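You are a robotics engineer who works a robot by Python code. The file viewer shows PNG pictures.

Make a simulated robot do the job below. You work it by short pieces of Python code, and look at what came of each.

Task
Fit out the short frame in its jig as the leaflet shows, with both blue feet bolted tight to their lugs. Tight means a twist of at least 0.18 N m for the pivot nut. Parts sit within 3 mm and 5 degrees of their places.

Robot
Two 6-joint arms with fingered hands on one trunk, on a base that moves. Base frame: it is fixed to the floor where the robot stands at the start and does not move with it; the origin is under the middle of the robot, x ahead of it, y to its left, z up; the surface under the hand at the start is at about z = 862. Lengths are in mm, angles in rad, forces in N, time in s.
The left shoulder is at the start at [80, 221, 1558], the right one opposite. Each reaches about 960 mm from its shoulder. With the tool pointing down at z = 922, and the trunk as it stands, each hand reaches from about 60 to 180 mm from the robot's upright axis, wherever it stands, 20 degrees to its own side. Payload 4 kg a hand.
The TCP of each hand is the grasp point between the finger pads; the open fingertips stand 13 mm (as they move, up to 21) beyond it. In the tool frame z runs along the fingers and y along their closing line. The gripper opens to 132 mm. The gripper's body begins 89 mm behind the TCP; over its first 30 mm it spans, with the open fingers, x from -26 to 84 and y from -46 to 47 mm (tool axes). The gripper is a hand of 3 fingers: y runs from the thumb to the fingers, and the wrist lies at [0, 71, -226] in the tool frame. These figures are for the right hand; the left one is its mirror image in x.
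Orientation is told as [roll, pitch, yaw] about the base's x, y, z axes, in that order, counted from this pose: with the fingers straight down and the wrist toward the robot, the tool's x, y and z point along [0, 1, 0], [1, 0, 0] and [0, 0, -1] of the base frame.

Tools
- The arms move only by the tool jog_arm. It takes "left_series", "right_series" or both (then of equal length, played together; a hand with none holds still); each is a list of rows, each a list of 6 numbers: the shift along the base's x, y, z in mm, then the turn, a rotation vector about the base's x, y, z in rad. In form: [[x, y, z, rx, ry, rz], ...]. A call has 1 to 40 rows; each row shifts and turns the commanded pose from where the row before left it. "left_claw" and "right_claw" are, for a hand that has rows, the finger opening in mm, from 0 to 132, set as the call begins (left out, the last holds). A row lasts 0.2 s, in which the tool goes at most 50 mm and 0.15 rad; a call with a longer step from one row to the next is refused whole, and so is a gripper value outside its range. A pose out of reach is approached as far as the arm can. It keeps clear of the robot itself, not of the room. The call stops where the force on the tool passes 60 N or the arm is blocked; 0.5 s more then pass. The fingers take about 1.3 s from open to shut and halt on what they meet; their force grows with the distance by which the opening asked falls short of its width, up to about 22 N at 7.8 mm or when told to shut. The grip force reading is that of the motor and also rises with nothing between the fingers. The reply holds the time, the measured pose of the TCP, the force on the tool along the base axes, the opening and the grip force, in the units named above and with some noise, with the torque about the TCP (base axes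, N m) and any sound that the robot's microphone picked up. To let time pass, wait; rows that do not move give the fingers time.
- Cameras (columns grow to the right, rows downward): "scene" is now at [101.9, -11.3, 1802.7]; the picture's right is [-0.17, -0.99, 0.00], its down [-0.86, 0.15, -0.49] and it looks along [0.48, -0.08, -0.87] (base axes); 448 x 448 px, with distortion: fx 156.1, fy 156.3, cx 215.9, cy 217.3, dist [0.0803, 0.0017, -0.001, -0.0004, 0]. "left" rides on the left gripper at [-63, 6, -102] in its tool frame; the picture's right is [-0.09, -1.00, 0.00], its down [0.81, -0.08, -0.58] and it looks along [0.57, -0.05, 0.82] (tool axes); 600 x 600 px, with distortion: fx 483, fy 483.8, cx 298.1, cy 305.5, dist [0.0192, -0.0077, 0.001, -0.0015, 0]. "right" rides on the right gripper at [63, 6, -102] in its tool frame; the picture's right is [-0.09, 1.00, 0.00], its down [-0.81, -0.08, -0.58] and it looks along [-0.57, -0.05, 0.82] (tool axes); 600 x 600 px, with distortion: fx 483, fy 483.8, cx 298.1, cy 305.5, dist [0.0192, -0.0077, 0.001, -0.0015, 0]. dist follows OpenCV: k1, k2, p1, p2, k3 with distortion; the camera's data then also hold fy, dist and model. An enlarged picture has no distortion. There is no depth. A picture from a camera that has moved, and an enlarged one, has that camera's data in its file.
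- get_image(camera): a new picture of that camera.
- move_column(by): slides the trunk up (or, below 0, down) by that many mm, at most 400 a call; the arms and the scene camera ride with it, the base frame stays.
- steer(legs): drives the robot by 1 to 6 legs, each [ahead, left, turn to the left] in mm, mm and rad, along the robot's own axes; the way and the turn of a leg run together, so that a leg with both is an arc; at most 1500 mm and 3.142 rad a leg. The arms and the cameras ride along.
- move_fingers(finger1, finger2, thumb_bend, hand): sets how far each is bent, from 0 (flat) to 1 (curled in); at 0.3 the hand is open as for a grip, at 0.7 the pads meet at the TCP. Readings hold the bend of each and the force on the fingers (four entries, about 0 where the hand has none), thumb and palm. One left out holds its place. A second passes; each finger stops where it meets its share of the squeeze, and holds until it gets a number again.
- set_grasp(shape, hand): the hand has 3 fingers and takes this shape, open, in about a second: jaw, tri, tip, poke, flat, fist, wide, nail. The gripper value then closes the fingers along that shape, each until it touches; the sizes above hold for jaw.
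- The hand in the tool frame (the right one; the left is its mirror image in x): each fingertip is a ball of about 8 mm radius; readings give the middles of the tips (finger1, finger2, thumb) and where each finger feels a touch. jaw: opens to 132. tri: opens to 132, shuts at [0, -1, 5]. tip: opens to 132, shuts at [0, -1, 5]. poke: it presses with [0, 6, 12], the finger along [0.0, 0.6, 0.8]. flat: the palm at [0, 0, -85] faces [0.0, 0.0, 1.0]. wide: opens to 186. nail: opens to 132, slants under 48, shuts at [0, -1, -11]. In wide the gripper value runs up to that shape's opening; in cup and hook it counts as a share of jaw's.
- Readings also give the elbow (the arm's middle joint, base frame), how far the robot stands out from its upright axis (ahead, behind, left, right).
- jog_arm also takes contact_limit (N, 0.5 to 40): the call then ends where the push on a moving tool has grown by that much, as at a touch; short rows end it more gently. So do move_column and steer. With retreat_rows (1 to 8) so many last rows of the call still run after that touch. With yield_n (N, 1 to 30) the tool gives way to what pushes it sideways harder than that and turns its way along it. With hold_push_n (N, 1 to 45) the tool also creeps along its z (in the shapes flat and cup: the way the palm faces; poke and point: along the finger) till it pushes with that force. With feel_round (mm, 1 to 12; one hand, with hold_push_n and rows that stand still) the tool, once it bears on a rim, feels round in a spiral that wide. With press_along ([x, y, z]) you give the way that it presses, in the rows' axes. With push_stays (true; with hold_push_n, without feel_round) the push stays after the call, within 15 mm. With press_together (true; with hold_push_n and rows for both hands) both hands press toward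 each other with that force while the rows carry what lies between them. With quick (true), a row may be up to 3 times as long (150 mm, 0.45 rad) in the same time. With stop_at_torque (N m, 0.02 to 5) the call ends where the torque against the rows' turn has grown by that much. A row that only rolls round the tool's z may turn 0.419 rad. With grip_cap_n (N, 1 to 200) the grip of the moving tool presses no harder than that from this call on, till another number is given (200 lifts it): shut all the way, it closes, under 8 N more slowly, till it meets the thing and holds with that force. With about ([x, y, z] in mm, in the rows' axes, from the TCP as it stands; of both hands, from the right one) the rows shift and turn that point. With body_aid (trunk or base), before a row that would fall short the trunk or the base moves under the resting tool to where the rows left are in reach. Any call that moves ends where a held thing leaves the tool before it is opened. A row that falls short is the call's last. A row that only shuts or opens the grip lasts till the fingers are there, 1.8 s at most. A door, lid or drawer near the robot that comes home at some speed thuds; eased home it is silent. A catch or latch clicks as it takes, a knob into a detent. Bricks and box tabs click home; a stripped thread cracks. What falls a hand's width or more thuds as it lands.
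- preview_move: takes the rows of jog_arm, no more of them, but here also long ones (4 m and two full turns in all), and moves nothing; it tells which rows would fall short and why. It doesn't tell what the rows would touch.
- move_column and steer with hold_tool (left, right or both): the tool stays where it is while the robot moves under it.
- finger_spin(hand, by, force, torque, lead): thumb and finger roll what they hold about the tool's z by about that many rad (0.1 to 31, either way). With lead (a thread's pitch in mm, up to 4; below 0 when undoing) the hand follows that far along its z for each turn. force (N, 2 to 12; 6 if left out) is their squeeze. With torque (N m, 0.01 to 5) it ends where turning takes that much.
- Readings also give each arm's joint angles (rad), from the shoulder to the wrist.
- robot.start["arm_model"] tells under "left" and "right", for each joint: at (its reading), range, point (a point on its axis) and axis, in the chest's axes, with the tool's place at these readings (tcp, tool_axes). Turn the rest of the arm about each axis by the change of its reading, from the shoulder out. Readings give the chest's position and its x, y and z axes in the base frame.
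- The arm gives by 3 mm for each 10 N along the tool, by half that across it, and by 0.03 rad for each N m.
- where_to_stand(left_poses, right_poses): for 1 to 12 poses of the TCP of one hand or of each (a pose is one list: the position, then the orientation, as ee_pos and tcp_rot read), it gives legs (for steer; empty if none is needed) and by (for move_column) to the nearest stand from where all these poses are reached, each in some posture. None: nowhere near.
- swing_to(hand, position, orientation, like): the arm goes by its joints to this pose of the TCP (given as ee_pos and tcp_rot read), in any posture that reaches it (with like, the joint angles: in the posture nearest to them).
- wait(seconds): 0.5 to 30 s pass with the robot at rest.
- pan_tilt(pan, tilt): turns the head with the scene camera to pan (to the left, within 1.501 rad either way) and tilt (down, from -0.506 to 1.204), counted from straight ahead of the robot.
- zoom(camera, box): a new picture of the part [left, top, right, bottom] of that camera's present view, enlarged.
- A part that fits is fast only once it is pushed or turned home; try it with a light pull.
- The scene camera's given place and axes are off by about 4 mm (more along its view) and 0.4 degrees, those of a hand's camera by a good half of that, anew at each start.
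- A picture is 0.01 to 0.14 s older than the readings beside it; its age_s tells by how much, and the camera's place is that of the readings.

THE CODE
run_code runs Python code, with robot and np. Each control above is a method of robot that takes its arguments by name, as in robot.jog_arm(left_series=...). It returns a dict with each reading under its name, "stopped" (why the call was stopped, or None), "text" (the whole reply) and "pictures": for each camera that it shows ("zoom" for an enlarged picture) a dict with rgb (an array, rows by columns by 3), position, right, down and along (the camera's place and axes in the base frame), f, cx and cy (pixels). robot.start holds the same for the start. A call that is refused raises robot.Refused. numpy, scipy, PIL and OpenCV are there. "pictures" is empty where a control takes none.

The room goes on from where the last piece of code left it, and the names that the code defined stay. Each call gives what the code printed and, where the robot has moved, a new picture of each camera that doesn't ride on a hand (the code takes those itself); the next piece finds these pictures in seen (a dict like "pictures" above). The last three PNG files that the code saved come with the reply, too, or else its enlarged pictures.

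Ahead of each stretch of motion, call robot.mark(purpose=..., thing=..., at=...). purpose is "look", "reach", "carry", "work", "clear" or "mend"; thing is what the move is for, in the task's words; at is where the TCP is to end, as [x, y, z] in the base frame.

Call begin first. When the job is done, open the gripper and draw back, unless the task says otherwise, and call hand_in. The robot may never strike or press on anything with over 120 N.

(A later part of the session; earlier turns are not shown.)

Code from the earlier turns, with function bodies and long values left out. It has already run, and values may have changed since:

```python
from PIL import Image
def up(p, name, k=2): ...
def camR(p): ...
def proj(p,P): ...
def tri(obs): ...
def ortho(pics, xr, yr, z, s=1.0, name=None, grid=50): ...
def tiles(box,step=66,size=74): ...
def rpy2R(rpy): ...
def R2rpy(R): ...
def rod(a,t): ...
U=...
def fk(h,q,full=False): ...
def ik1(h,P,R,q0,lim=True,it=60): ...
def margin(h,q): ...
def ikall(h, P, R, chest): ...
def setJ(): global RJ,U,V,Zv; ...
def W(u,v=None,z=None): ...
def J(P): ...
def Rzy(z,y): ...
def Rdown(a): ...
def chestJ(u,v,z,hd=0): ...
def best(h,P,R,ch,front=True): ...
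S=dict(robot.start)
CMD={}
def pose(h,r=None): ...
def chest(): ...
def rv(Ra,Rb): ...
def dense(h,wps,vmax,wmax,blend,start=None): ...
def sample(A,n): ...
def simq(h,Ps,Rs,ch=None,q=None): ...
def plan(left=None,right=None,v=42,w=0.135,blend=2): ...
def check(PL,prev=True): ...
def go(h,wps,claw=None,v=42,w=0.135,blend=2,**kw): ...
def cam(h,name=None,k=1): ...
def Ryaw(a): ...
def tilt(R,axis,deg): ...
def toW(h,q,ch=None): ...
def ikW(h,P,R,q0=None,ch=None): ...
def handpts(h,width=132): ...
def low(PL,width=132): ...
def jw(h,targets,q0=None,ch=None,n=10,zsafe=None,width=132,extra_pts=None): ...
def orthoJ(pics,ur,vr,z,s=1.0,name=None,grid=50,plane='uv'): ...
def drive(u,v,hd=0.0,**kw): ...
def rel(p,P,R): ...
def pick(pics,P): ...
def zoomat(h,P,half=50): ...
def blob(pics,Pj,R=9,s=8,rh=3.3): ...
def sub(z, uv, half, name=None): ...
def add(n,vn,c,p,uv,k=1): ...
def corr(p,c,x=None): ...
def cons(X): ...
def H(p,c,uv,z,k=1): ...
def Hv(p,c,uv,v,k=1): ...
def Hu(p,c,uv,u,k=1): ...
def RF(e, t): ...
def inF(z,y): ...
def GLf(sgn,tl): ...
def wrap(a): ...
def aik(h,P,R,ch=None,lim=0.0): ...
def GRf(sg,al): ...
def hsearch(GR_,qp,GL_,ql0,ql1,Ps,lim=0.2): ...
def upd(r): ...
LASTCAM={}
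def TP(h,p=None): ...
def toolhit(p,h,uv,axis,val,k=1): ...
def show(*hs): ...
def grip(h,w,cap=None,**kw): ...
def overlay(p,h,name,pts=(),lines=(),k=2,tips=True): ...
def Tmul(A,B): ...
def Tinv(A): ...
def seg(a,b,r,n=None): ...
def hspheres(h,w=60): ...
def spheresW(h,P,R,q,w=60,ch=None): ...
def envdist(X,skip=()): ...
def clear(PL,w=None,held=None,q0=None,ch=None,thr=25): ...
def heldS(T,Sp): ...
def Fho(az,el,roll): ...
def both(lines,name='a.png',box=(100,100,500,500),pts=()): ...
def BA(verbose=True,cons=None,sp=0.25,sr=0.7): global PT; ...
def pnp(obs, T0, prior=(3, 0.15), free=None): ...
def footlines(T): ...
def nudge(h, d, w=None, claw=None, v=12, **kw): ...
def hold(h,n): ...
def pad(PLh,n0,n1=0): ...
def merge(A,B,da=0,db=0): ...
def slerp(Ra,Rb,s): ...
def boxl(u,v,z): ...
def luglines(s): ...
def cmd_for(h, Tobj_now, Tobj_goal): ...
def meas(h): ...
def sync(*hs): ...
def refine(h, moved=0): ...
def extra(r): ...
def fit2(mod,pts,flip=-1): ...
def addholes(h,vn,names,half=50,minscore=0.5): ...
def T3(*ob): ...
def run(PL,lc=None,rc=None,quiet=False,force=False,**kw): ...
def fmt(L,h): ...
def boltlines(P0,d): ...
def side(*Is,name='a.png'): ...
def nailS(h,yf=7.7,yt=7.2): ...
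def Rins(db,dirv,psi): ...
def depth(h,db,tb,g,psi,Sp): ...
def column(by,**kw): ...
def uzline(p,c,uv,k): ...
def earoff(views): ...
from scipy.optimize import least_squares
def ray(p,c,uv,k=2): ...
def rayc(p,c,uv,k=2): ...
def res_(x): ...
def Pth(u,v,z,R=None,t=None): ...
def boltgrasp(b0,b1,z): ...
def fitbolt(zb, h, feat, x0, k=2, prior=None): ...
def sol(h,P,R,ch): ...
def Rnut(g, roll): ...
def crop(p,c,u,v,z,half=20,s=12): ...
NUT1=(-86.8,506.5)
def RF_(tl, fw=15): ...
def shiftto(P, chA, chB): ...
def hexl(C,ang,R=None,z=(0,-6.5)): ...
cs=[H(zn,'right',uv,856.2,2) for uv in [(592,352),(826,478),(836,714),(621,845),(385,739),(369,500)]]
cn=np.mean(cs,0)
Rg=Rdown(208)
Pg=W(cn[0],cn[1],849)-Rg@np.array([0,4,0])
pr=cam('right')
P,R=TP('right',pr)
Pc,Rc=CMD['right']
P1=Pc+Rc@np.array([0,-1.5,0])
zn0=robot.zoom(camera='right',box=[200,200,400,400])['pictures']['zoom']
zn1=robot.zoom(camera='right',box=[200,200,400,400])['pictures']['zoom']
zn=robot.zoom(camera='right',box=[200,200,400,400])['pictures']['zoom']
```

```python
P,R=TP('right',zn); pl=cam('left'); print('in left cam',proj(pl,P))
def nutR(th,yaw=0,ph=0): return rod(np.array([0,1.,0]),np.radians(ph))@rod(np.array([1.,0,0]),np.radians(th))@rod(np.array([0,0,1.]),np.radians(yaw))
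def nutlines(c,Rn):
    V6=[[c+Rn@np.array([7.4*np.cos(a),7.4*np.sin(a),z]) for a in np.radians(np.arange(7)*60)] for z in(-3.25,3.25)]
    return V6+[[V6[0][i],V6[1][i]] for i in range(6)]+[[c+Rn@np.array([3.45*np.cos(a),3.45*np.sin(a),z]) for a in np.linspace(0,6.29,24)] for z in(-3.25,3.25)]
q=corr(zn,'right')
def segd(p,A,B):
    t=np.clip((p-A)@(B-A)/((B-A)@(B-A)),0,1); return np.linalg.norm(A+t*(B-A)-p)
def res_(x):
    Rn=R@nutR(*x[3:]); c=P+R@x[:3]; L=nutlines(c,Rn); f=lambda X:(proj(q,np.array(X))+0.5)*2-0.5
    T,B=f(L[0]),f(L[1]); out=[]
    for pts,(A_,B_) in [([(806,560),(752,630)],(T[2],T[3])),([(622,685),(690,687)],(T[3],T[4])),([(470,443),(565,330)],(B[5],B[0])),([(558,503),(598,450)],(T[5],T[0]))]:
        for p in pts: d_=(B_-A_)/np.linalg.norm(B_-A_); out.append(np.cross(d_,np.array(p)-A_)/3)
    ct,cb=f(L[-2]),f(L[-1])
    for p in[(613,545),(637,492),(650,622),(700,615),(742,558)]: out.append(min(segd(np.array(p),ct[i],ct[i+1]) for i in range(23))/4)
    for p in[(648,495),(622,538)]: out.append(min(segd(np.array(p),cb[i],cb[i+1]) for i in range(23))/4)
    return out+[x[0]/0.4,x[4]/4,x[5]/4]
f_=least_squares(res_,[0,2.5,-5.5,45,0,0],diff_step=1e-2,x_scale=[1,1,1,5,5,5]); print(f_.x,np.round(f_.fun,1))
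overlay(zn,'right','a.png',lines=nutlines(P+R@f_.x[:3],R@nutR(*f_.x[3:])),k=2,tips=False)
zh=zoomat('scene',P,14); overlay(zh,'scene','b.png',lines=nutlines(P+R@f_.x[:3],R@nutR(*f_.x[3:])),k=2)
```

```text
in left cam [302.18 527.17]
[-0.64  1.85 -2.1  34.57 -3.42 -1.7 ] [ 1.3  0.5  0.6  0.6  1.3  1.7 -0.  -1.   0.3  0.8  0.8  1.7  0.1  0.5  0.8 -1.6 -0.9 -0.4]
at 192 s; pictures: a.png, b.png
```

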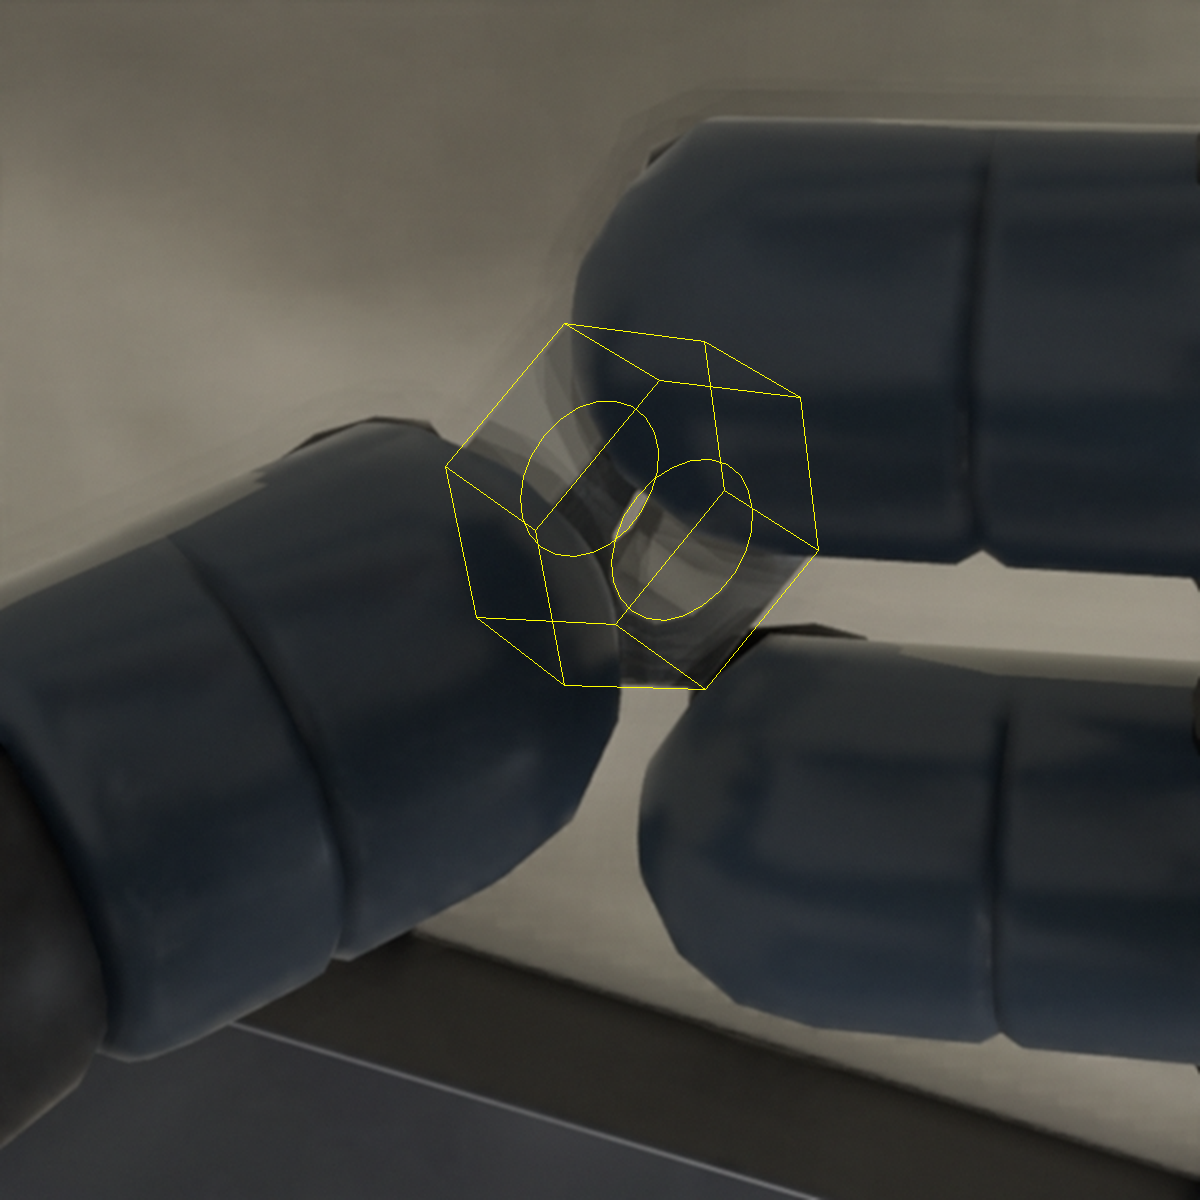

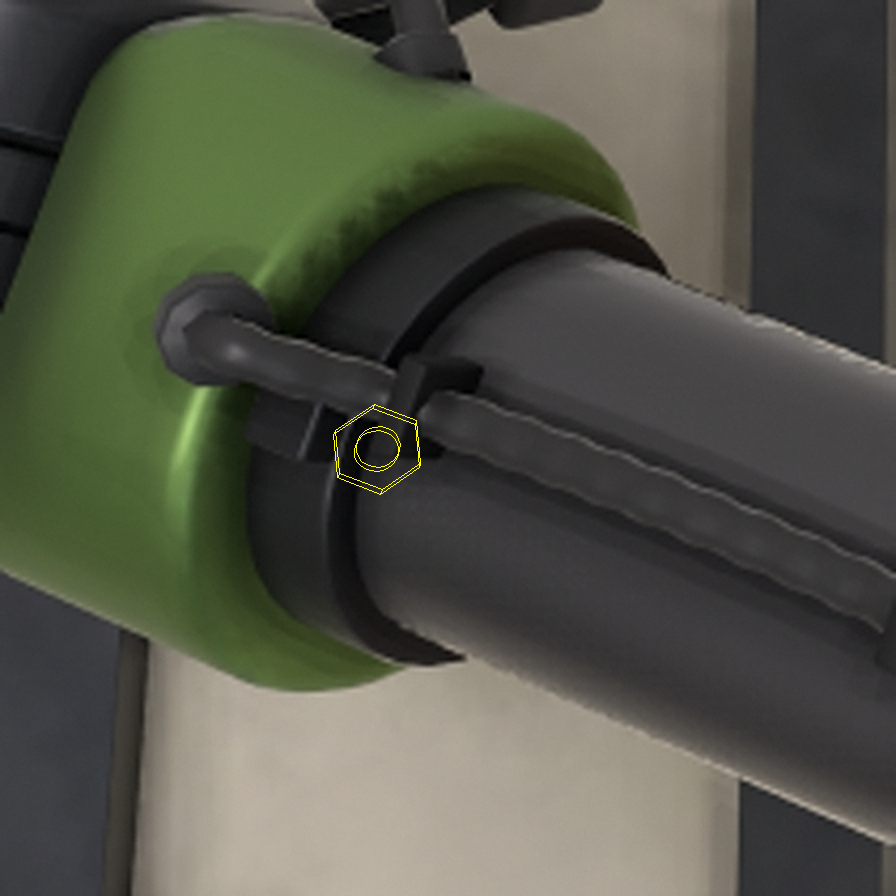

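```python
zl=zoomat('left',P,50); overlay(zl,'left','a.png',lines=nutlines(P+R@f_.x[:3],R@nutR(*f_.x[3:])),k=2,tips=False); up(zl,'b.png',2)
print('left cam in right tool',R.T@(np.array(zl['position'])-P))
```

```text
left cam in right tool [-183.54  -74.85 -192.07]
at 192 s; pictures: a.png, b.png
```

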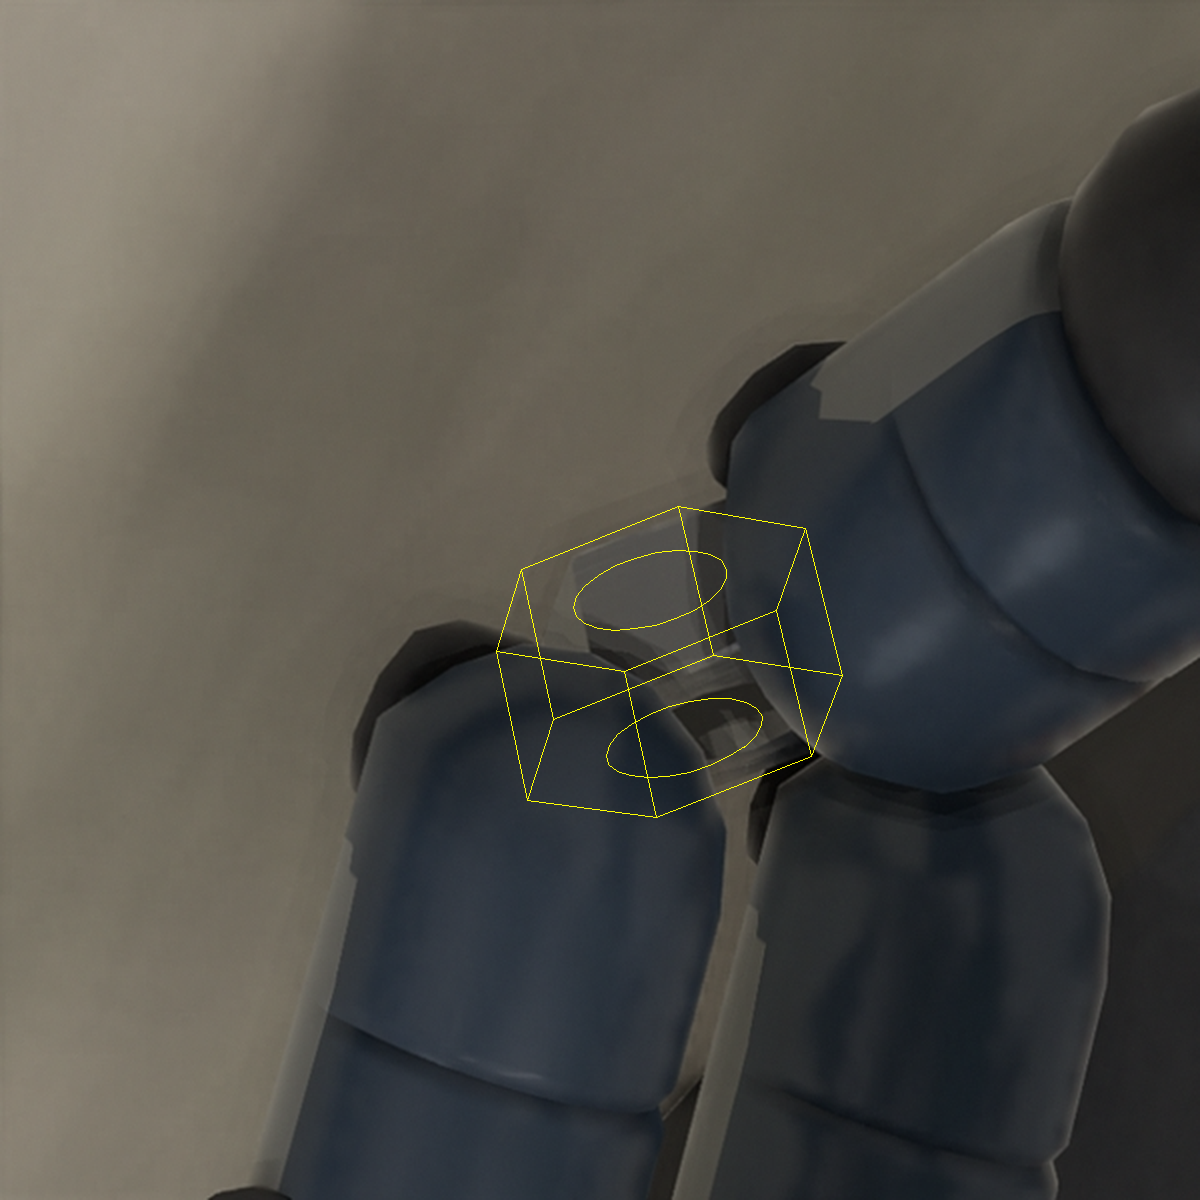

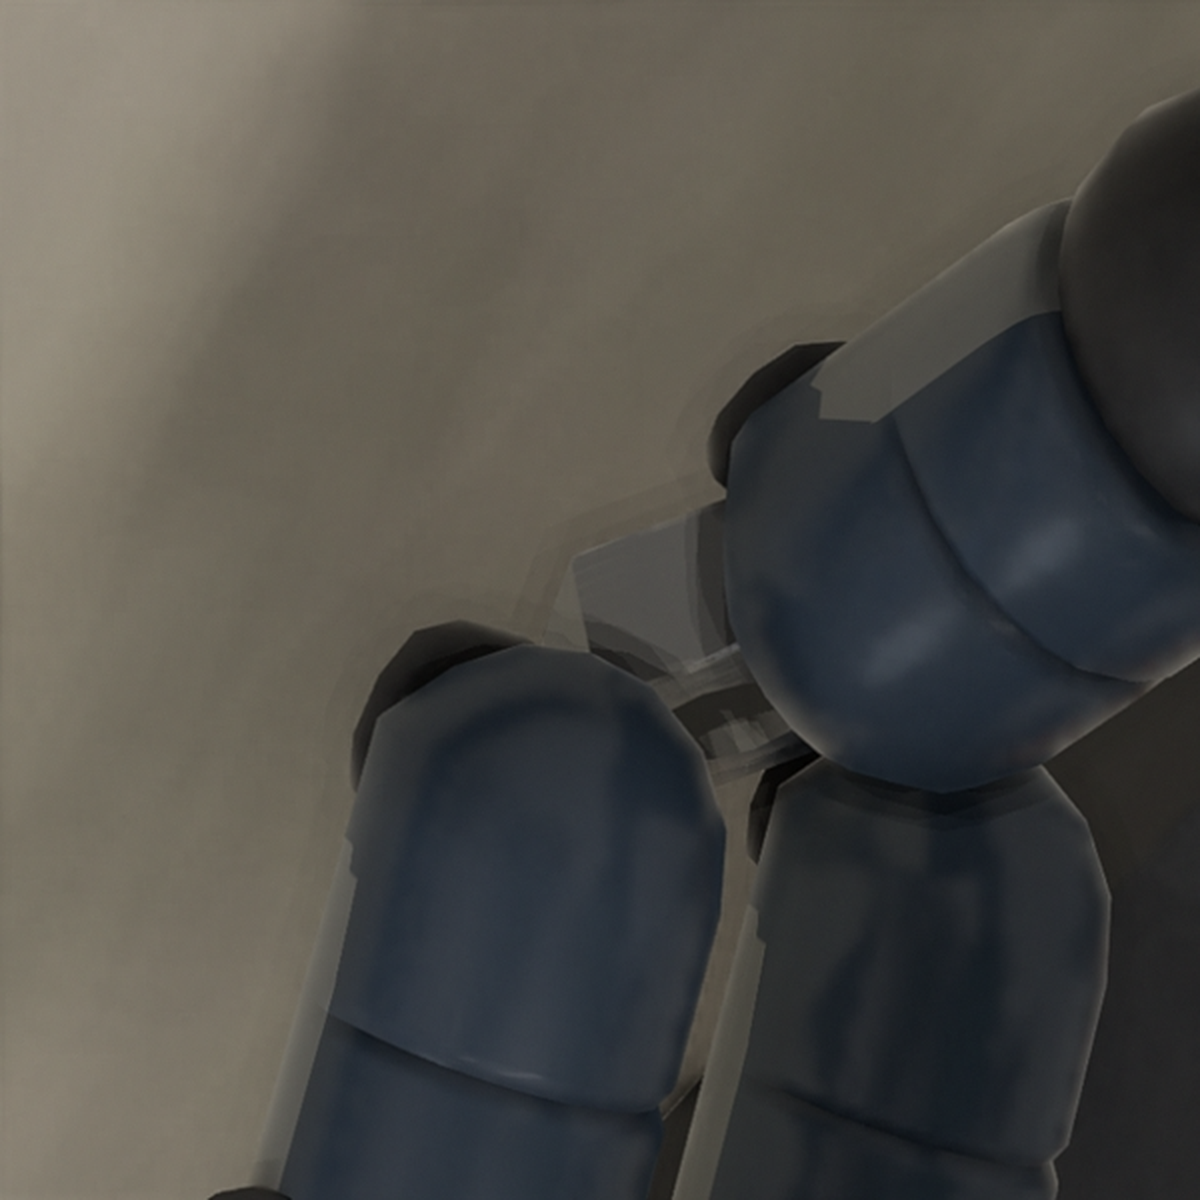

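```python
ql=corr(zl,'left')
def res2(x):
    out=list(res_(x[:6]))[:-3]; Rn=R@nutR(*x[3:6]); c=P+R@(x[:3]+x[6:9]); L=nutlines(c,Rn); f=lambda X:(proj(ql,np.array(X))+0.5)*2-0.5
    T,B=f(L[0]),f(L[1])
    out+=list((B[3]-[575,556])/4)+list((B[4]-[697,510])/4)+list((T[4]-[730,652])/6)
    return out+[x[0]/0.5,x[4]/4,x[5]/4]+list(x[6:9]/0.9)
f2=least_squares(res2,[0,2,-4,35,0.1,0.1,0.1,0.1,0.1],diff_step=1e-2,x_scale=[1,1,1,5,5,5,1,1,1]); print(f2.x,np.round(f2.fun,1))
nc=f2.x[:3]; nR=nutR(*f2.x[3:6])
side(overlay(zn,'right',None,lines=nutlines(P+R@nc,R@nR),k=2,tips=False),overlay(zl,'left',None,lines=nutlines(P+R@(nc+f2.x[6:]),R@nR),k=2,tips=False),name='a.png')
def nutpose(g,roll,vface,nc,nR,u=-210.9,z=936.0,dt=0):
    # nut's free face at |v|=vface, axis along g*V, thumb side up and rolled about the axis by roll (right-hand sense about g*V)
    a=g*V; Rn=np.array([np.cross(-Zv,a),-Zv,a]).T; Rn=rod(a,np.radians(roll))@Rn@rod(np.array([1.,0,0]),np.radians(dt)); Rt=Rn@nR.T
    return W(u,g*vface,z)-Rt@(nc+nR[:,2]*3.25),Rt
for roll in(-35,0,35):
    Pn,Rn=nutpose(1,roll,234,nc,nR); print(roll,Rn[:,2]@RJ,Rn[:,1]@RJ,sol('right',Pn,Rn,None),sol('right',Pn,Rn,chestJ(-555,200,1560)))
```

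```text
[-0.48  1.84 -2.34 34.85 -3.92 -1.06  1.31 -0.61 -0.01] [ 0.9  0.4  0.9  0.4  1.2  2.1 -0.7 -1.4  0.4  1.1  0.6  1.7  0.   0.1  1.1 -5.2  2.1  3.3 -1.9  2.4 -0.2 -1.  -1.  -0.3  1.5 -0.7 -0. ]
-35 [ 0.31  0.82 -0.48] [ 0.42 -0.57 -0.7 ] [[-0.11, -0.37, 1.76, -1.47, 1.5, -2.32, 'm0.50'], [-0.11, -0.37, 1.76, 1.67, -1.5, 0.82, 'm0.50']] [[-0.13, -0.25, 1.33, -1.45, 1.53, -2.61, 'm0.39'], [-0.13, -0.25, 1.33, 1.69, -1.53, 0.53, 'm0.48']]
0 [-0.02  0.82 -0.57] [-0.06 -0.57 -0.82] [[-0.1, -0.28, 1.72, -1.47, 1.46, -1.65, 'm0.55'], [-0.1, -0.28, 1.72, 1.67, -1.46, 1.49, 'm0.55']] [[-0.11, -0.16, 1.3, -1.44, 1.49, -1.95, 'm0.51'], [-0.11, -0.16, 1.3, 1.7, -1.49, 1.19, 'm0.51']]
35 [-0.34  0.82 -0.46] [-0.52 -0.57 -0.64] [[-0.08, -0.16, 1.58, -1.49, 1.43, -1.06, 'm0.58'], [-0.08, -0.16, 1.58, 1.66, -1.43, 2.08, 'm0.58']] [[-0.09, -0.03, 1.12, -1.44, 1.46, -1.39, 'm0.55'], [-0.09, -0.03, 1.12, 1.7, -1.46, 1.75, 'm0.55']]
at 192 s; pictures: a.png
```

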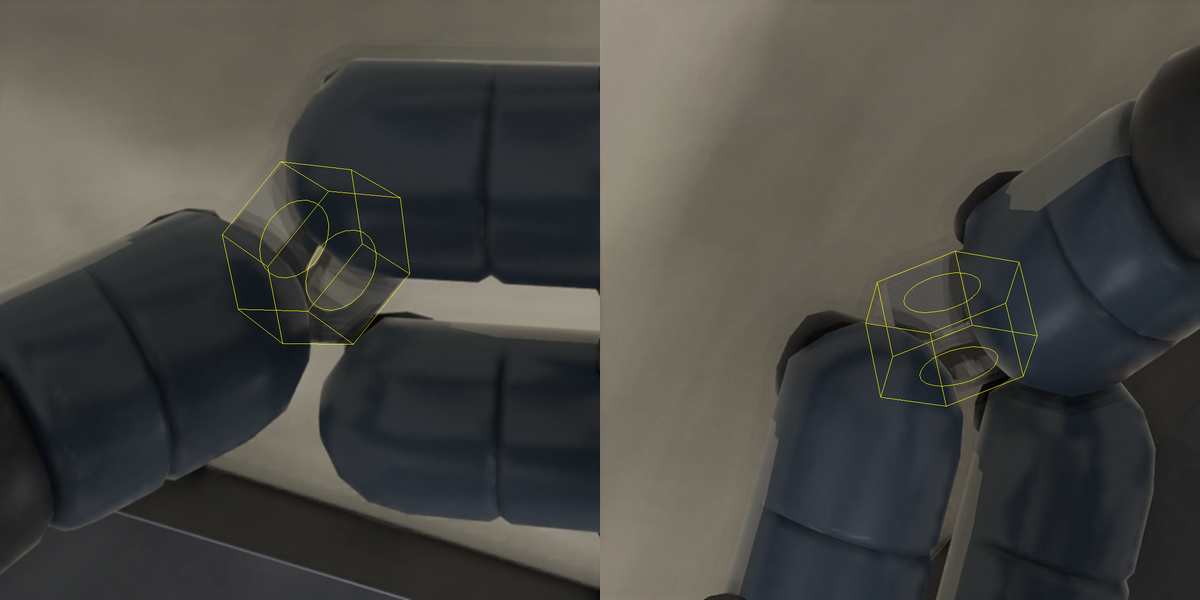

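```python
robot.mark(purpose='reach',thing='bolt',at=W(-210.9,300,936).tolist())
r=upd(robot.move_fingers(finger1=0.3,finger2=0.55,thumb_bend=0.92,hand='left')); extra(r)
print(S['left_shape'],S['left_bend'],S['left_fingertips'],S['left_finger forces'])
pl=cam('left'); overlay(pl,'left','a.png',k=2)
zh=zoomat('scene',CMD['left'][0]-CMD['left'][1][:,2]*40,22); up(zh,'b.png',2)
print(S['right_fingertips'],S['right_touch'])
```

```text
> left_mean force: [-0.08, -0.03, 0.12]
   > right_mean force: [0.09, -0.04, -0.12]
fingers [0.5, 0.56, 0.92] [[-12.1, 42.1, 2.2], [12.2, 30.7, 4.6], [0.3, 19.6, -15.0]] [0.1, 0.0, 0.0, 0.0, 0.0, 0.0]
[[12.4, 8.0, -10.0], [-12.6, 9.1, -11.6], [0.0, -8.4, -12.8]] [[6.7, 2.5, -3.9], [-6.8, 2.8, -3.6], [0.0, -1.2, -8.8]]
at 194 s; pictures: scene, a.png, b.png
```

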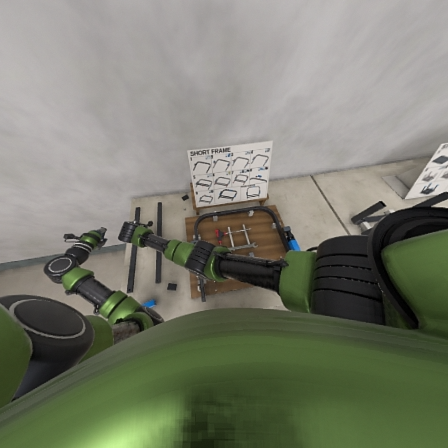

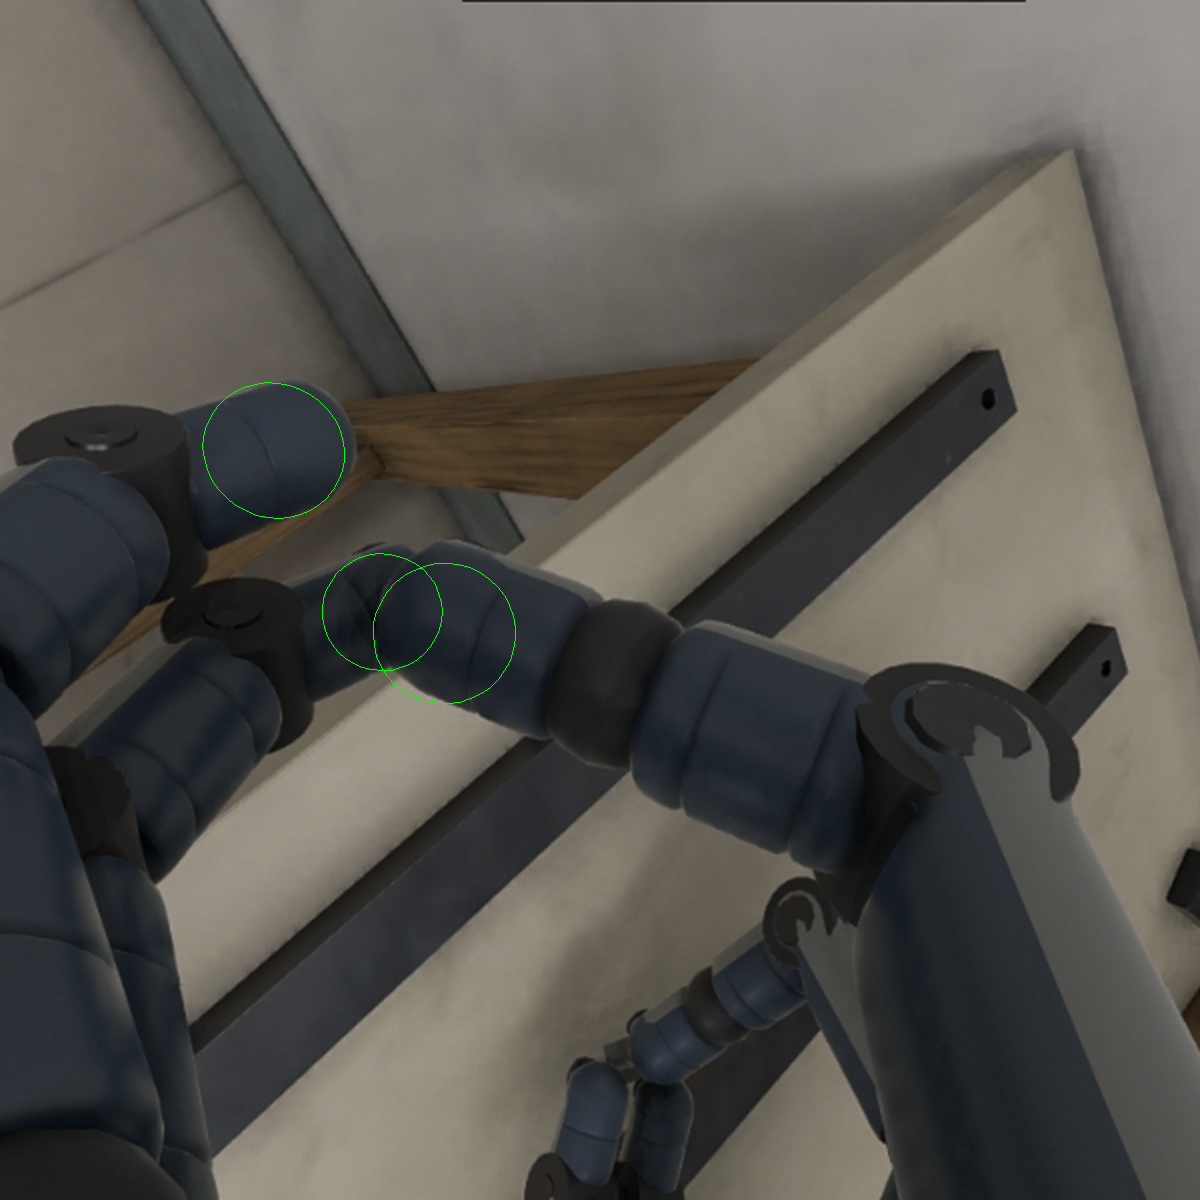

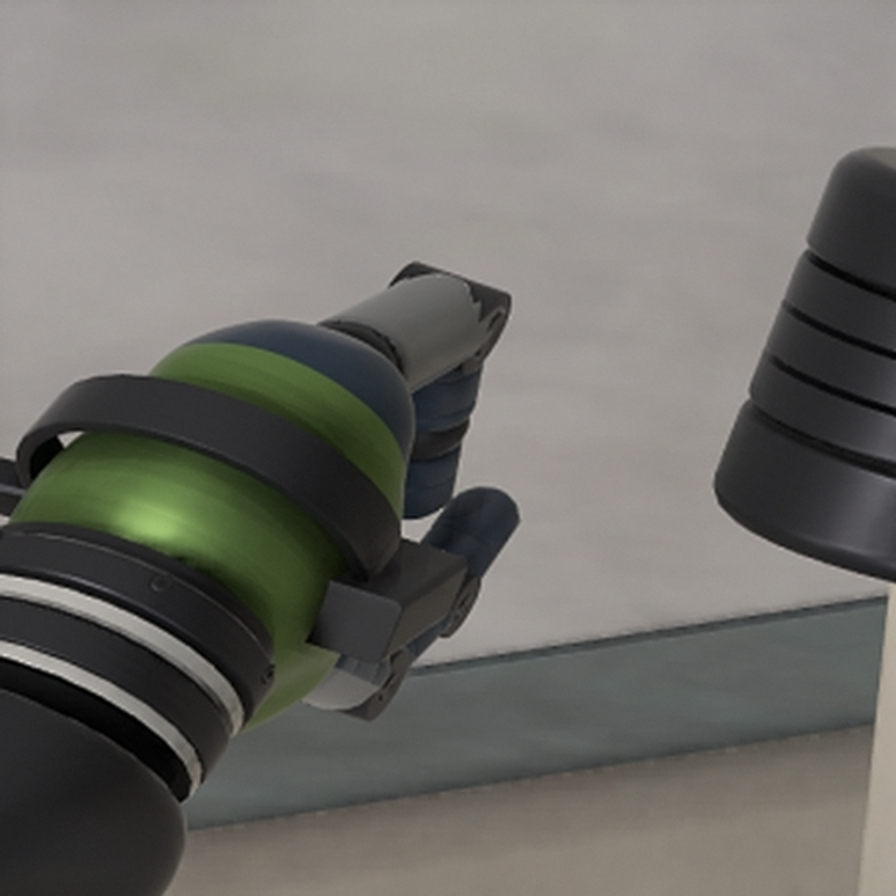

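```python
def Rpress(g,d,beta):
    d=np.array(d,float); d/=np.linalg.norm(d); w=np.array([0,-0.6,-0.75]); w-=d*(w@d); w/=np.linalg.norm(w)
    a=-g*V; b=np.sin(np.radians(beta))*U+np.cos(np.radians(beta))*Zv
    return np.array([a,b,np.cross(a,b)]).T@np.array([d,w,np.cross(d,w)])
def pokeS(h,f1,f2,th):
    s=1 if h=='right' else -1; L=[]
    for t in(f1,f2):
        t=np.array(t); L+=seg(t,t+[0,16,-16],8.3)+seg(t+[0,16,-16],t+[0,26,-46],10)+seg(t+[0,26,-46],[t[0],30,-92],11)
    t=np.array(th); L+=seg(t,t+[0,-21,-9],8.5)+seg(t+[0,-21,-9],t+[0,-46,-22],10)+[np.r_[t+[0,-46,-22],13.5]]+seg(t+[0,-46,-22],[0,-30,-92],11)
    L+=seg([0,-18,-115],[0,18,-115],30)+seg([0,10,-130],[0,71,-226],42)+seg([s*20,6,-125],[s*66,6,-108],10)+[np.array([s*68,6,-108,21.])]+seg([-20,71,-226],[20,71,-226],50)
    return np.array(L)
def place(X,P,R): return np.c_[X[:,:3]@R.T+P,X[:,3]]
def sdist(A,B): return (np.linalg.norm(A[:,None,:3]-B[None,:,:3],axis=2)-A[:,None,3]-B[None,:,3]).min()
XP=pokeS('left',*S['left_fingertips']); XN=nailS('right',8.5,8.0); ft=np.array(S['left_fingertips'][1])
for d_ in[(0.35,-0.72,0.6),(0.5,-0.65,0.55)]:
  for beta in(-45,-30,-15,0,15):
    Rq=Rpress(1,d_,beta); Pq=W(-210.9,277,936)-Rq@ft; Xw=place(XP,Pq,Rq); D=envdist(Xw)
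    print(d_,beta,sol('left',Pq,Rq,None),{k:int(v) for k,v in D.items() if v<12},[int(sdist(Xw,place(XN,*nutpose(1,ro,236,nc,nR)))) for ro in(-35,0,35)],'z',Rq[:,2]@RJ)
for ro in range(-50,51,10):
    D=envdist(place(XN,*nutpose(1,ro,236,nc,nR))); print(ro,{k:round(float(v),1) for k,v in D.items() if v<8})
```

```text
(0.35, -0.72, 0.6) -45 [[0.19, -0.64, 1.94, -1.41, 1.43, -2.58, 'm0.42'], [0.19, -0.64, 1.94, 1.73, -1.43, 0.56, 'm0.52']] {'lugL': 6, 'earL': 3} [10, 28, 32] z [ 0.7  -0.6  -0.39]
(0.35, -0.72, 0.6) -30 [[0.16, -0.61, 2.03, -1.52, 1.35, -2.2, 'm0.53'], [0.16, -0.61, 2.03, 1.62, -1.35, 0.94, 'm0.53']] {'lugL': 6, 'earL': 3} [15, 17, 32] z [ 0.57 -0.6  -0.56]
(0.35, -0.72, 0.6) -15 [[0.13, -0.54, 2.08, -1.65, 1.32, -1.81, 'm0.49'], [0.13, -0.54, 2.08, 1.49, -1.32, 1.33, 'm0.49']] {'lugL': 6, 'earL': 3} [26, 11, 31] z [ 0.41 -0.6  -0.69]
(0.35, -0.72, 0.6) 0 [[0.11, -0.44, 2.07, -1.77, 1.35, -1.45, 'm0.49'], [0.11, -0.44, 2.07, 1.37, -1.35, 1.69, 'm0.49']] {'lugL': 6, 'earL': 3} [32, 13, 20] z [ 0.22 -0.6  -0.77]
(0.35, -0.72, 0.6) 15 [[0.09, -0.33, 2.02, -1.86, 1.41, -1.14, 'm0.55'], [0.09, -0.33, 2.02, 1.28, -1.41, 2.01, 'm0.55']] {'boxL': 11, 'lugL': 6, 'earL': 3} [32, 22, 12] z [ 0.01 -0.6  -0.8 ]
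(0.5, -0.65, 0.55) -45 [[0.13, -0.67, 1.89, -1.22, 1.31, -2.67, 'm0.33'], [0.13, -0.67, 1.89, 1.92, -1.31, 0.47, 'm0.49']] {'lugL': 6, 'earL': 3} [14, 30, 32] z [ 0.77 -0.56 -0.32]
(0.5, -0.65, 0.55) -30 [[0.11, -0.66, 2.01, -1.37, 1.18, -2.29, 'm0.49'], [0.11, -0.66, 2.01, 1.77, -1.18, 0.86, 'm0.49']] {'lugL': 6, 'earL': 3} [19, 19, 32] z [ 0.66 -0.56 -0.51]
(0.5, -0.65, 0.55) -15 [[0.09, -0.61, 2.09, -1.58, 1.11, -1.86, 'm0.47'], [0.09, -0.61, 2.09, 1.57, -1.11, 1.28, 'm0.47']] {'lugL': 6, 'earL': 3} [29, 14, 32] z [ 0.5  -0.56 -0.66]
(0.5, -0.65, 0.55) 0 [[0.07, -0.52, 2.12, -1.78, 1.13, -1.44, 'm0.45'], [0.07, -0.52, 2.12, 1.36, -1.13, 1.7, 'm0.45']] {'lugL': 6, 'earL': 3} [32, 17, 22] z [ 0.32 -0.56 -0.77]
(0.5, -0.65, 0.55) 15 [[0.06, -0.4, 2.09, -1.94, 1.22, -1.07, 'm0.47'], [0.06, -0.4, 2.09, 1.2, -1.22, 2.07, 'm0.47']] {'lugL': 6, 'earL': 3} [32, 26, 15] z [ 0.11 -0.56 -0.82]
-50 {'legL': -2.9, 'boxL': 6.1, 'lugL': 7.9, 'footL': 3.6, 'earL': 2.0}
-40 {'legL': -1.8, 'boxL': 5.3, 'lugL': 7.9, 'footL': 7.6, 'earL': 2.3}
-30 {'legL': -1.0, 'boxL': 4.8, 'lugL': 8.0, 'earL': 2.3}
-20 {'legL': 0.2, 'boxL': 4.1, 'earL': 2.4}
-10 {'legL': 1.7, 'boxL': 3.8, 'earL': 2.5}
0 {'legL': 2.4, 'boxL': 3.8, 'earL': 2.5}
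10 {'legL': 0.8, 'boxL': 4.2, 'earL': 2.4}
20 {'legL': -0.5, 'boxL': 4.6, 'lugL': 8.0, 'earL': 2.3}
30 {'legL': -1.4, 'boxL': -0.8, 'lugL': 7.9, 'earL': 2.3}
40 {'legL': -2.8, 'boxL': -6.1, 'lugL': 7.8, 'earL': 2.3}
50 {'legL': -4.1, 'boxL': -9.9, 'lugL': 7.5, 'tools': -2.7, 'earL': 2.4}
at 194 s; pictures: none, as the robot has not moved
```

```python
DL=(0.45,-0.68,0.57); Rq=Rpress(1,DL,-15)
Pq0=W(-210.9,312,936)-Rq@ft
Pn0,Rn0=nutpose(1,-35,196,nc,nR,z=952)
Pc,Rc=CMD['right']; q1,_=ikW('right',Pc+Zv*70,Rc)
Pn1=Pn0+Zv*45-V*15
wr=[(Pc+Zv*70,Rc)]+jw('right',[(Pn1,Rn0,[-0.1,-0.4,1.9,1.67,-1.5,0.85])],q0=q1,zsafe=995,width=10,n=16)+[(Pn0,Rn0)]
B=plan(right=wr,v=42,w=0.14,blend=2)
wl=jw('left',[(Pq0+V*25+Zv*20,Rq,[0.3,-0.55,2.05,1.5,-1.3,1.3])],zsafe=950,width=70,n=6)+[(Pq0,Rq)]
A=plan(left=wl,v=36,w=0.1,blend=2)
nb=len(B['right'][0]); na=len(A['left'][0]); print(na,nb)
PL=merge(A,B,max(0,nb-na-2),0); check(PL); clear(PL,w={'left':70,'right':10})
for i in range(0,len(PL['left'][1]),3): print(i,J(PL['left'][1][i]),J(PL['right'][1][i]),PL['right'][2][i][:,2]@RJ)
```

```text
14 42
left 42 rows; end q [ 0.32 -0.56  2.08  1.52 -1.39  1.3 ] min margin 0.44@36 max err 0.000 dq 0.08
right 42 rows; end q [ 0.05 -0.39  1.81  1.64 -1.66  0.88] min margin 0.30@38 max err 0.000 dq 0.12
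left near: {}
right near: {'table': (15, 0), 'legL': (24, 42), 'boxL': (24, 42), 'tools': (24, 42)}
arm-arm min 55 at row 41 of 42
0 [-57.28 662.35 970.49] [-81.79 509.74 879.85] [-0. -0. -1.]
3 [-57.28 662.35 970.49] [-81.27 510.55 947.4 ] [-0.03  0.03 -1.  ]
6 [-57.28 662.35 970.49] [-77.98 513.94 968.81] [-0.17  0.28 -0.95]
9 [-57.28 662.35 970.49] [-73.61 509.1  984.14] [-0.25  0.53 -0.81]
12 [-57.28 662.35 970.49] [ -64.75  496.53 1002.11] [-0.24  0.74 -0.63]
15 [-57.28 662.35 970.49] [ -52.67  473.91 1017.64] [-0.16  0.88 -0.44]
18 [-57.28 662.35 970.49] [ -42.26  439.82 1021.29] [-0.02  0.96 -0.28]
21 [-57.28 662.35 970.49] [ -28.7   399.83 1030.61] [ 0.17  0.97 -0.16]
24 [-57.28 662.35 970.49] [ -18.44  354.61 1039.46] [ 0.35  0.93 -0.11]
27 [-57.2  653.89 973.06] [ -20.93  306.74 1036.92] [ 0.5   0.86 -0.13]
30 [-61.74 562.24 994.49] [ -42.62  262.38 1018.62] [ 0.57  0.79 -0.23]
33 [-92.33 463.22 998.54] [ -76.4   224.79 1007.28] [ 0.57  0.75 -0.34]
36 [-148.08  376.02  992.13] [-123.53  197.47 1005.93] [ 0.5   0.75 -0.43]
39 [-197.07  306.16  969.09] [-189.62  183.32  999.55] [ 0.36  0.8  -0.48]
42 [-197.13  299.17  963.54] [-210.55  195.72  952.42] [ 0.31  0.82 -0.48]
at 194 s; pictures: none, as the robot has not moved
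```

```python
B=plan(right=wr,v=44,w=0.149,blend=2); nb=len(B['right'][0]); print(nb)
PL=merge(A,B,max(0,nb-na-1),0)
robot.mark(purpose='carry',thing='nut',at=Pn0.tolist())
r=run(PL); print(S['left_fingertips'],S['right_fingertips'],S['right_touch'])
pl=cam('left'); pr=cam('right'); P,R=TP('right',pr)
side(overlay(pl,'left',None,lines=boltlines(W(-210.9,285,934),-V+0.1*Zv)+luglines(1)),overlay(pr,'right',None,lines=nutlines(P+R@nc,R@nR)+luglines(1)),name='a.png')
zh=zoomat('scene',W(-212,250,945),18); overlay(zh,'scene','b.png',lines=luglines(1)+nutlines(P+R@nc,R@nR),k=2)
```

```text
40
NOT RUN: left hand would fall short: row 35, 36, 37, 38, 39 (row 35: the arm would meet the robot's body; short by 29.0 mm and 0.052 rad; the last pose is in reach with the trunk moved by -650.0 mm; with body_aid the robot looks for a place from which the rows are in reach)
left fingertips at the last pose, as now bent (base frame): [[636.0, 171.0, 934.0], [622.0, 149.0, 935.0], [624.0, 158.0, 960.0]]
right fingertips at the last pose, as now bent (base frame): [[655.0, 23.0, 958.0], [635.0, 19.0, 945.0], [636.0, 27.0, 964.0]]
Traceback (most recent call last):
  File "code153", line 4, in <module>
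    r=run(PL); print(S['left_fingertips'],S['right_fingertips'],S['right_touch'])
  File "code69", line 8, in run
    if not t.startswith('every row'): print('NOT RUN:',t); raise RuntimeError('preview')
                                                           ^^^^^^^^^^^^^^^^^^^^^^^^^^^^^
RuntimeError: preview
at 194 s; pictures: scene
```

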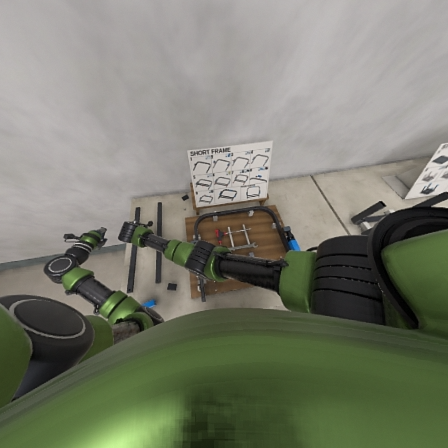

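```python
ch4=chestJ(-650,200,1568)
print(sol('left',W(-210.9,277,936)-Rq@ft,Rq,ch4),sol('left',Pq0+V*25+Zv*20,Rq,ch4))
for ro in(-40,25): print(sol('right',*nutpose(1,ro,234,nc,nR),ch4))
print(sol('right',W(-210,0,890),Rdown(0),ch4))
column(110); r=drive(-650,200); print(S['right_touch'])
Pc,Rc=CMD['right']
wr=jw('right',[(Pn1,Rn0,[-0.1,-0.2,1.4,1.67,-1.5,0.7])],zsafe=995,width=10,n=16)+[(Pn0,Rn0)]
B=plan(right=wr,v=44,w=0.149,blend=2); nb=len(B['right'][0])
wl=jw('left',[(Pq0+V*25+Zv*20,Rq,[0.2,-0.25,1.6,1.5,-1.3,1.3])],zsafe=950,width=70,n=6)+[(Pq0,Rq)]
A=plan(left=wl,v=36,w=0.1,blend=2); na=len(A['left'][0]); print(na,nb)
PL=merge(A,B,max(0,nb-na-1),0); check(PL); clear(PL,w={'left':70,'right':10})
for i in range(0,len(PL['left'][1]),3): print(i,J(PL['left'][1][i]),J(PL['right'][1][i]),PL['right'][2][i][:,2]@RJ)
```

```text
[[0.08, -0.26, 1.54, -1.51, 1.16, -2.08, 'm0.85'], [0.08, -0.26, 1.54, 1.63, -1.16, 1.06, 'm0.85']] [[0.3, -0.25, 1.6, -1.59, 1.37, -2.0, 'm0.64'], [0.3, -0.25, 1.6, 1.56, -1.37, 1.14, 'm0.64']]
[[-0.09, 0.01, 1.04, -1.48, 1.57, -2.73, 'm0.27'], [-0.09, 0.01, 1.04, 1.67, -1.57, 0.41, 'm0.44']]
[[-0.07, 0.24, 0.77, -1.44, 1.5, -1.64, 'm0.51'], [-0.07, 0.24, 0.77, 1.7, -1.5, 1.5, 'm0.51']]
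[]
chest z 1569.1 None
base J [-649.85  197.16] hd 0.14135297381557083
left J [-149.25  662.63 1079.01] err [0.22 0.49 0.06] rot err [ 0.02  0.01 -0.02] F [-0.58 -1.01 -0.1 ] T [ 0.02  0.04 -0.02] w 44.8 g 0.0 [0.0, 0.1, 0.0, 0.0, 0.0, 0.0] q [ 0.84 -0.1   1.86  1.19 -1.2   1.46]
right J [-173.2   509.26  988.99] err [0.83 0.07 0.8 ] rot err [ 0.02  0.01 -0.06] F [ 0.24 -0.35 -0.8 ] T [ 0.01 -0.02 -0.01] w 0.1 g 5.1 [4.2, 4.1, 0.1, 0.0, 4.9, 0.1] q [-0.98  0.67  0.77 -0.42 -0.84 -2.47]
 t 197.5 stopped: None
[[6.7, 2.9, -3.4], [-7.0, 3.2, -3.8], [0.3, -2.5, -8.4]]
14 38
left 38 rows; end q [ 0.21 -0.25  1.54  1.59 -1.28  1.07] min margin 0.65@33 max err 0.000 dq 0.06
right 38 rows; end q [ 0.03 -0.02  1.14  1.62 -1.67  0.57] min margin 0.32@35 max err 0.000 dq 0.11
every row is in reach
left fingertips at the last pose, as now bent (base frame): [[627.0, 190.0, 910.0], [620.0, 149.0, 935.0], [621.0, 159.0, 961.0]]
right fingertips at the last pose, as now bent (base frame): [[654.0, 23.0, 960.0], [633.0, 19.0, 947.0], [635.0, 26.0, 965.0]]
left near: {}
right near: {'legL': (24, 38), 'boxL': (24, 38), 'tools': (24, 38)}
arm-arm min 55 at row 37 of 38
0 [-149.47  662.15 1078.96] [-174.03  509.19  988.2 ] [-0. -0. -1.]
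3 [-149.47  662.15 1078.96] [-172.86  509.72  996.11] [-0.12  0.16 -0.98]
6 [-149.47  662.15 1078.96] [-167.35  506.11 1004.48] [-0.24  0.4  -0.89]
9 [-149.47  662.15 1078.96] [-157.72  495.67 1011.97] [-0.27  0.62 -0.74]
12 [-149.47  662.15 1078.96] [-143.73  477.03 1018.26] [-0.21  0.79 -0.57]
15 [-149.47  662.15 1078.96] [-127.05  449.31 1021.33] [-0.07  0.9  -0.43]
18 [-149.47  662.15 1078.96] [-109.89  413.84 1021.67] [ 0.1   0.94 -0.33]
21 [-149.47  662.15 1078.96] [ -93.3   372.22 1022.67] [ 0.29  0.92 -0.28]
24 [-147.93  654.21 1077.19] [ -85.24  326.54 1020.  ] [ 0.43  0.85 -0.29]
27 [-134.45  566.82 1055.71] [ -93.11  280.11 1010.4 ] [ 0.5   0.79 -0.36]
30 [-138.36  470.79 1028.88] [-111.41  237.75 1008.51] [ 0.51  0.75 -0.43]
33 [-166.16  379.91 1002.17] [-150.78  203.15 1005.34] [ 0.43  0.76 -0.48]
36 [-197.12  305.58  968.65] [-206.14  186.35  985.23] [ 0.32  0.82 -0.48]
at 198 s; pictures: scene
```

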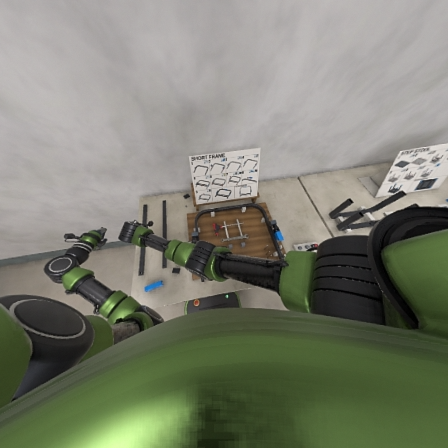

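```python
r=run(PL); print(S['left_fingertips'],S['right_fingertips'],S['right_touch'])
pl=cam('left'); pr=cam('right'); P,R=TP('right',pr)
I=Image.new('RGB',(2000,1000))
I.paste(overlay(pl,'left',None,lines=boltlines(W(-210.9,285,934),-V+0.1*Zv)+luglines(1)).resize((1000,1000)),(0,0)); I.paste(overlay(pr,'right',None,lines=nutlines(P+R@nc,R@nR)+luglines(1)).resize((1000,1000)),(1000,0)); I.save('a.png')
zh=zoomat('scene',W(-212,250,945),18); overlay(zh,'scene','b.png',lines=luglines(1)+nutlines(P+R@nc,R@nR),k=2)
```

```text
left J [-198.63  299.22  964.56] err [-1.5   0.05  1.02] rot err [ 0.19 -0.04  0.34] F [-0.44  0.38  0.1 ] T [0.04 0.01 0.01] w 44.8 g 0.1 [0.0, 0.0, 0.0, 0.1, 0.0, 0.1] q [ 0.22 -0.26  1.56  1.59 -1.28  1.07]
right J [-211.83  195.28  952.04] err [-1.29 -0.44 -0.39] rot err [0.04 0.01 0.22] F [0.87 0.35 0.9 ] T [0.02 0.03 0.02] w 0.0 g 5.0 [3.9, 4.1, 0.0, 0.0, 4.0, 0.1] q [ 0.03 -0.03  1.16  1.62 -1.67  0.58]
 t 206.2 stopped: None
[[-12.2, 73.8, 5.8], [11.4, 32.0, 5.0], [-0.7, 20.2, -16.0]] [[12.2, 8.5, -9.8], [-11.6, 8.6, -10.3], [-0.3, -6.7, -12.9]] [[7.1, 3.8, -2.2], [-7.1, 2.8, -4.4], [0.1, -1.6, -7.6]]
at 206 s; pictures: scene, a.png, b.png
```

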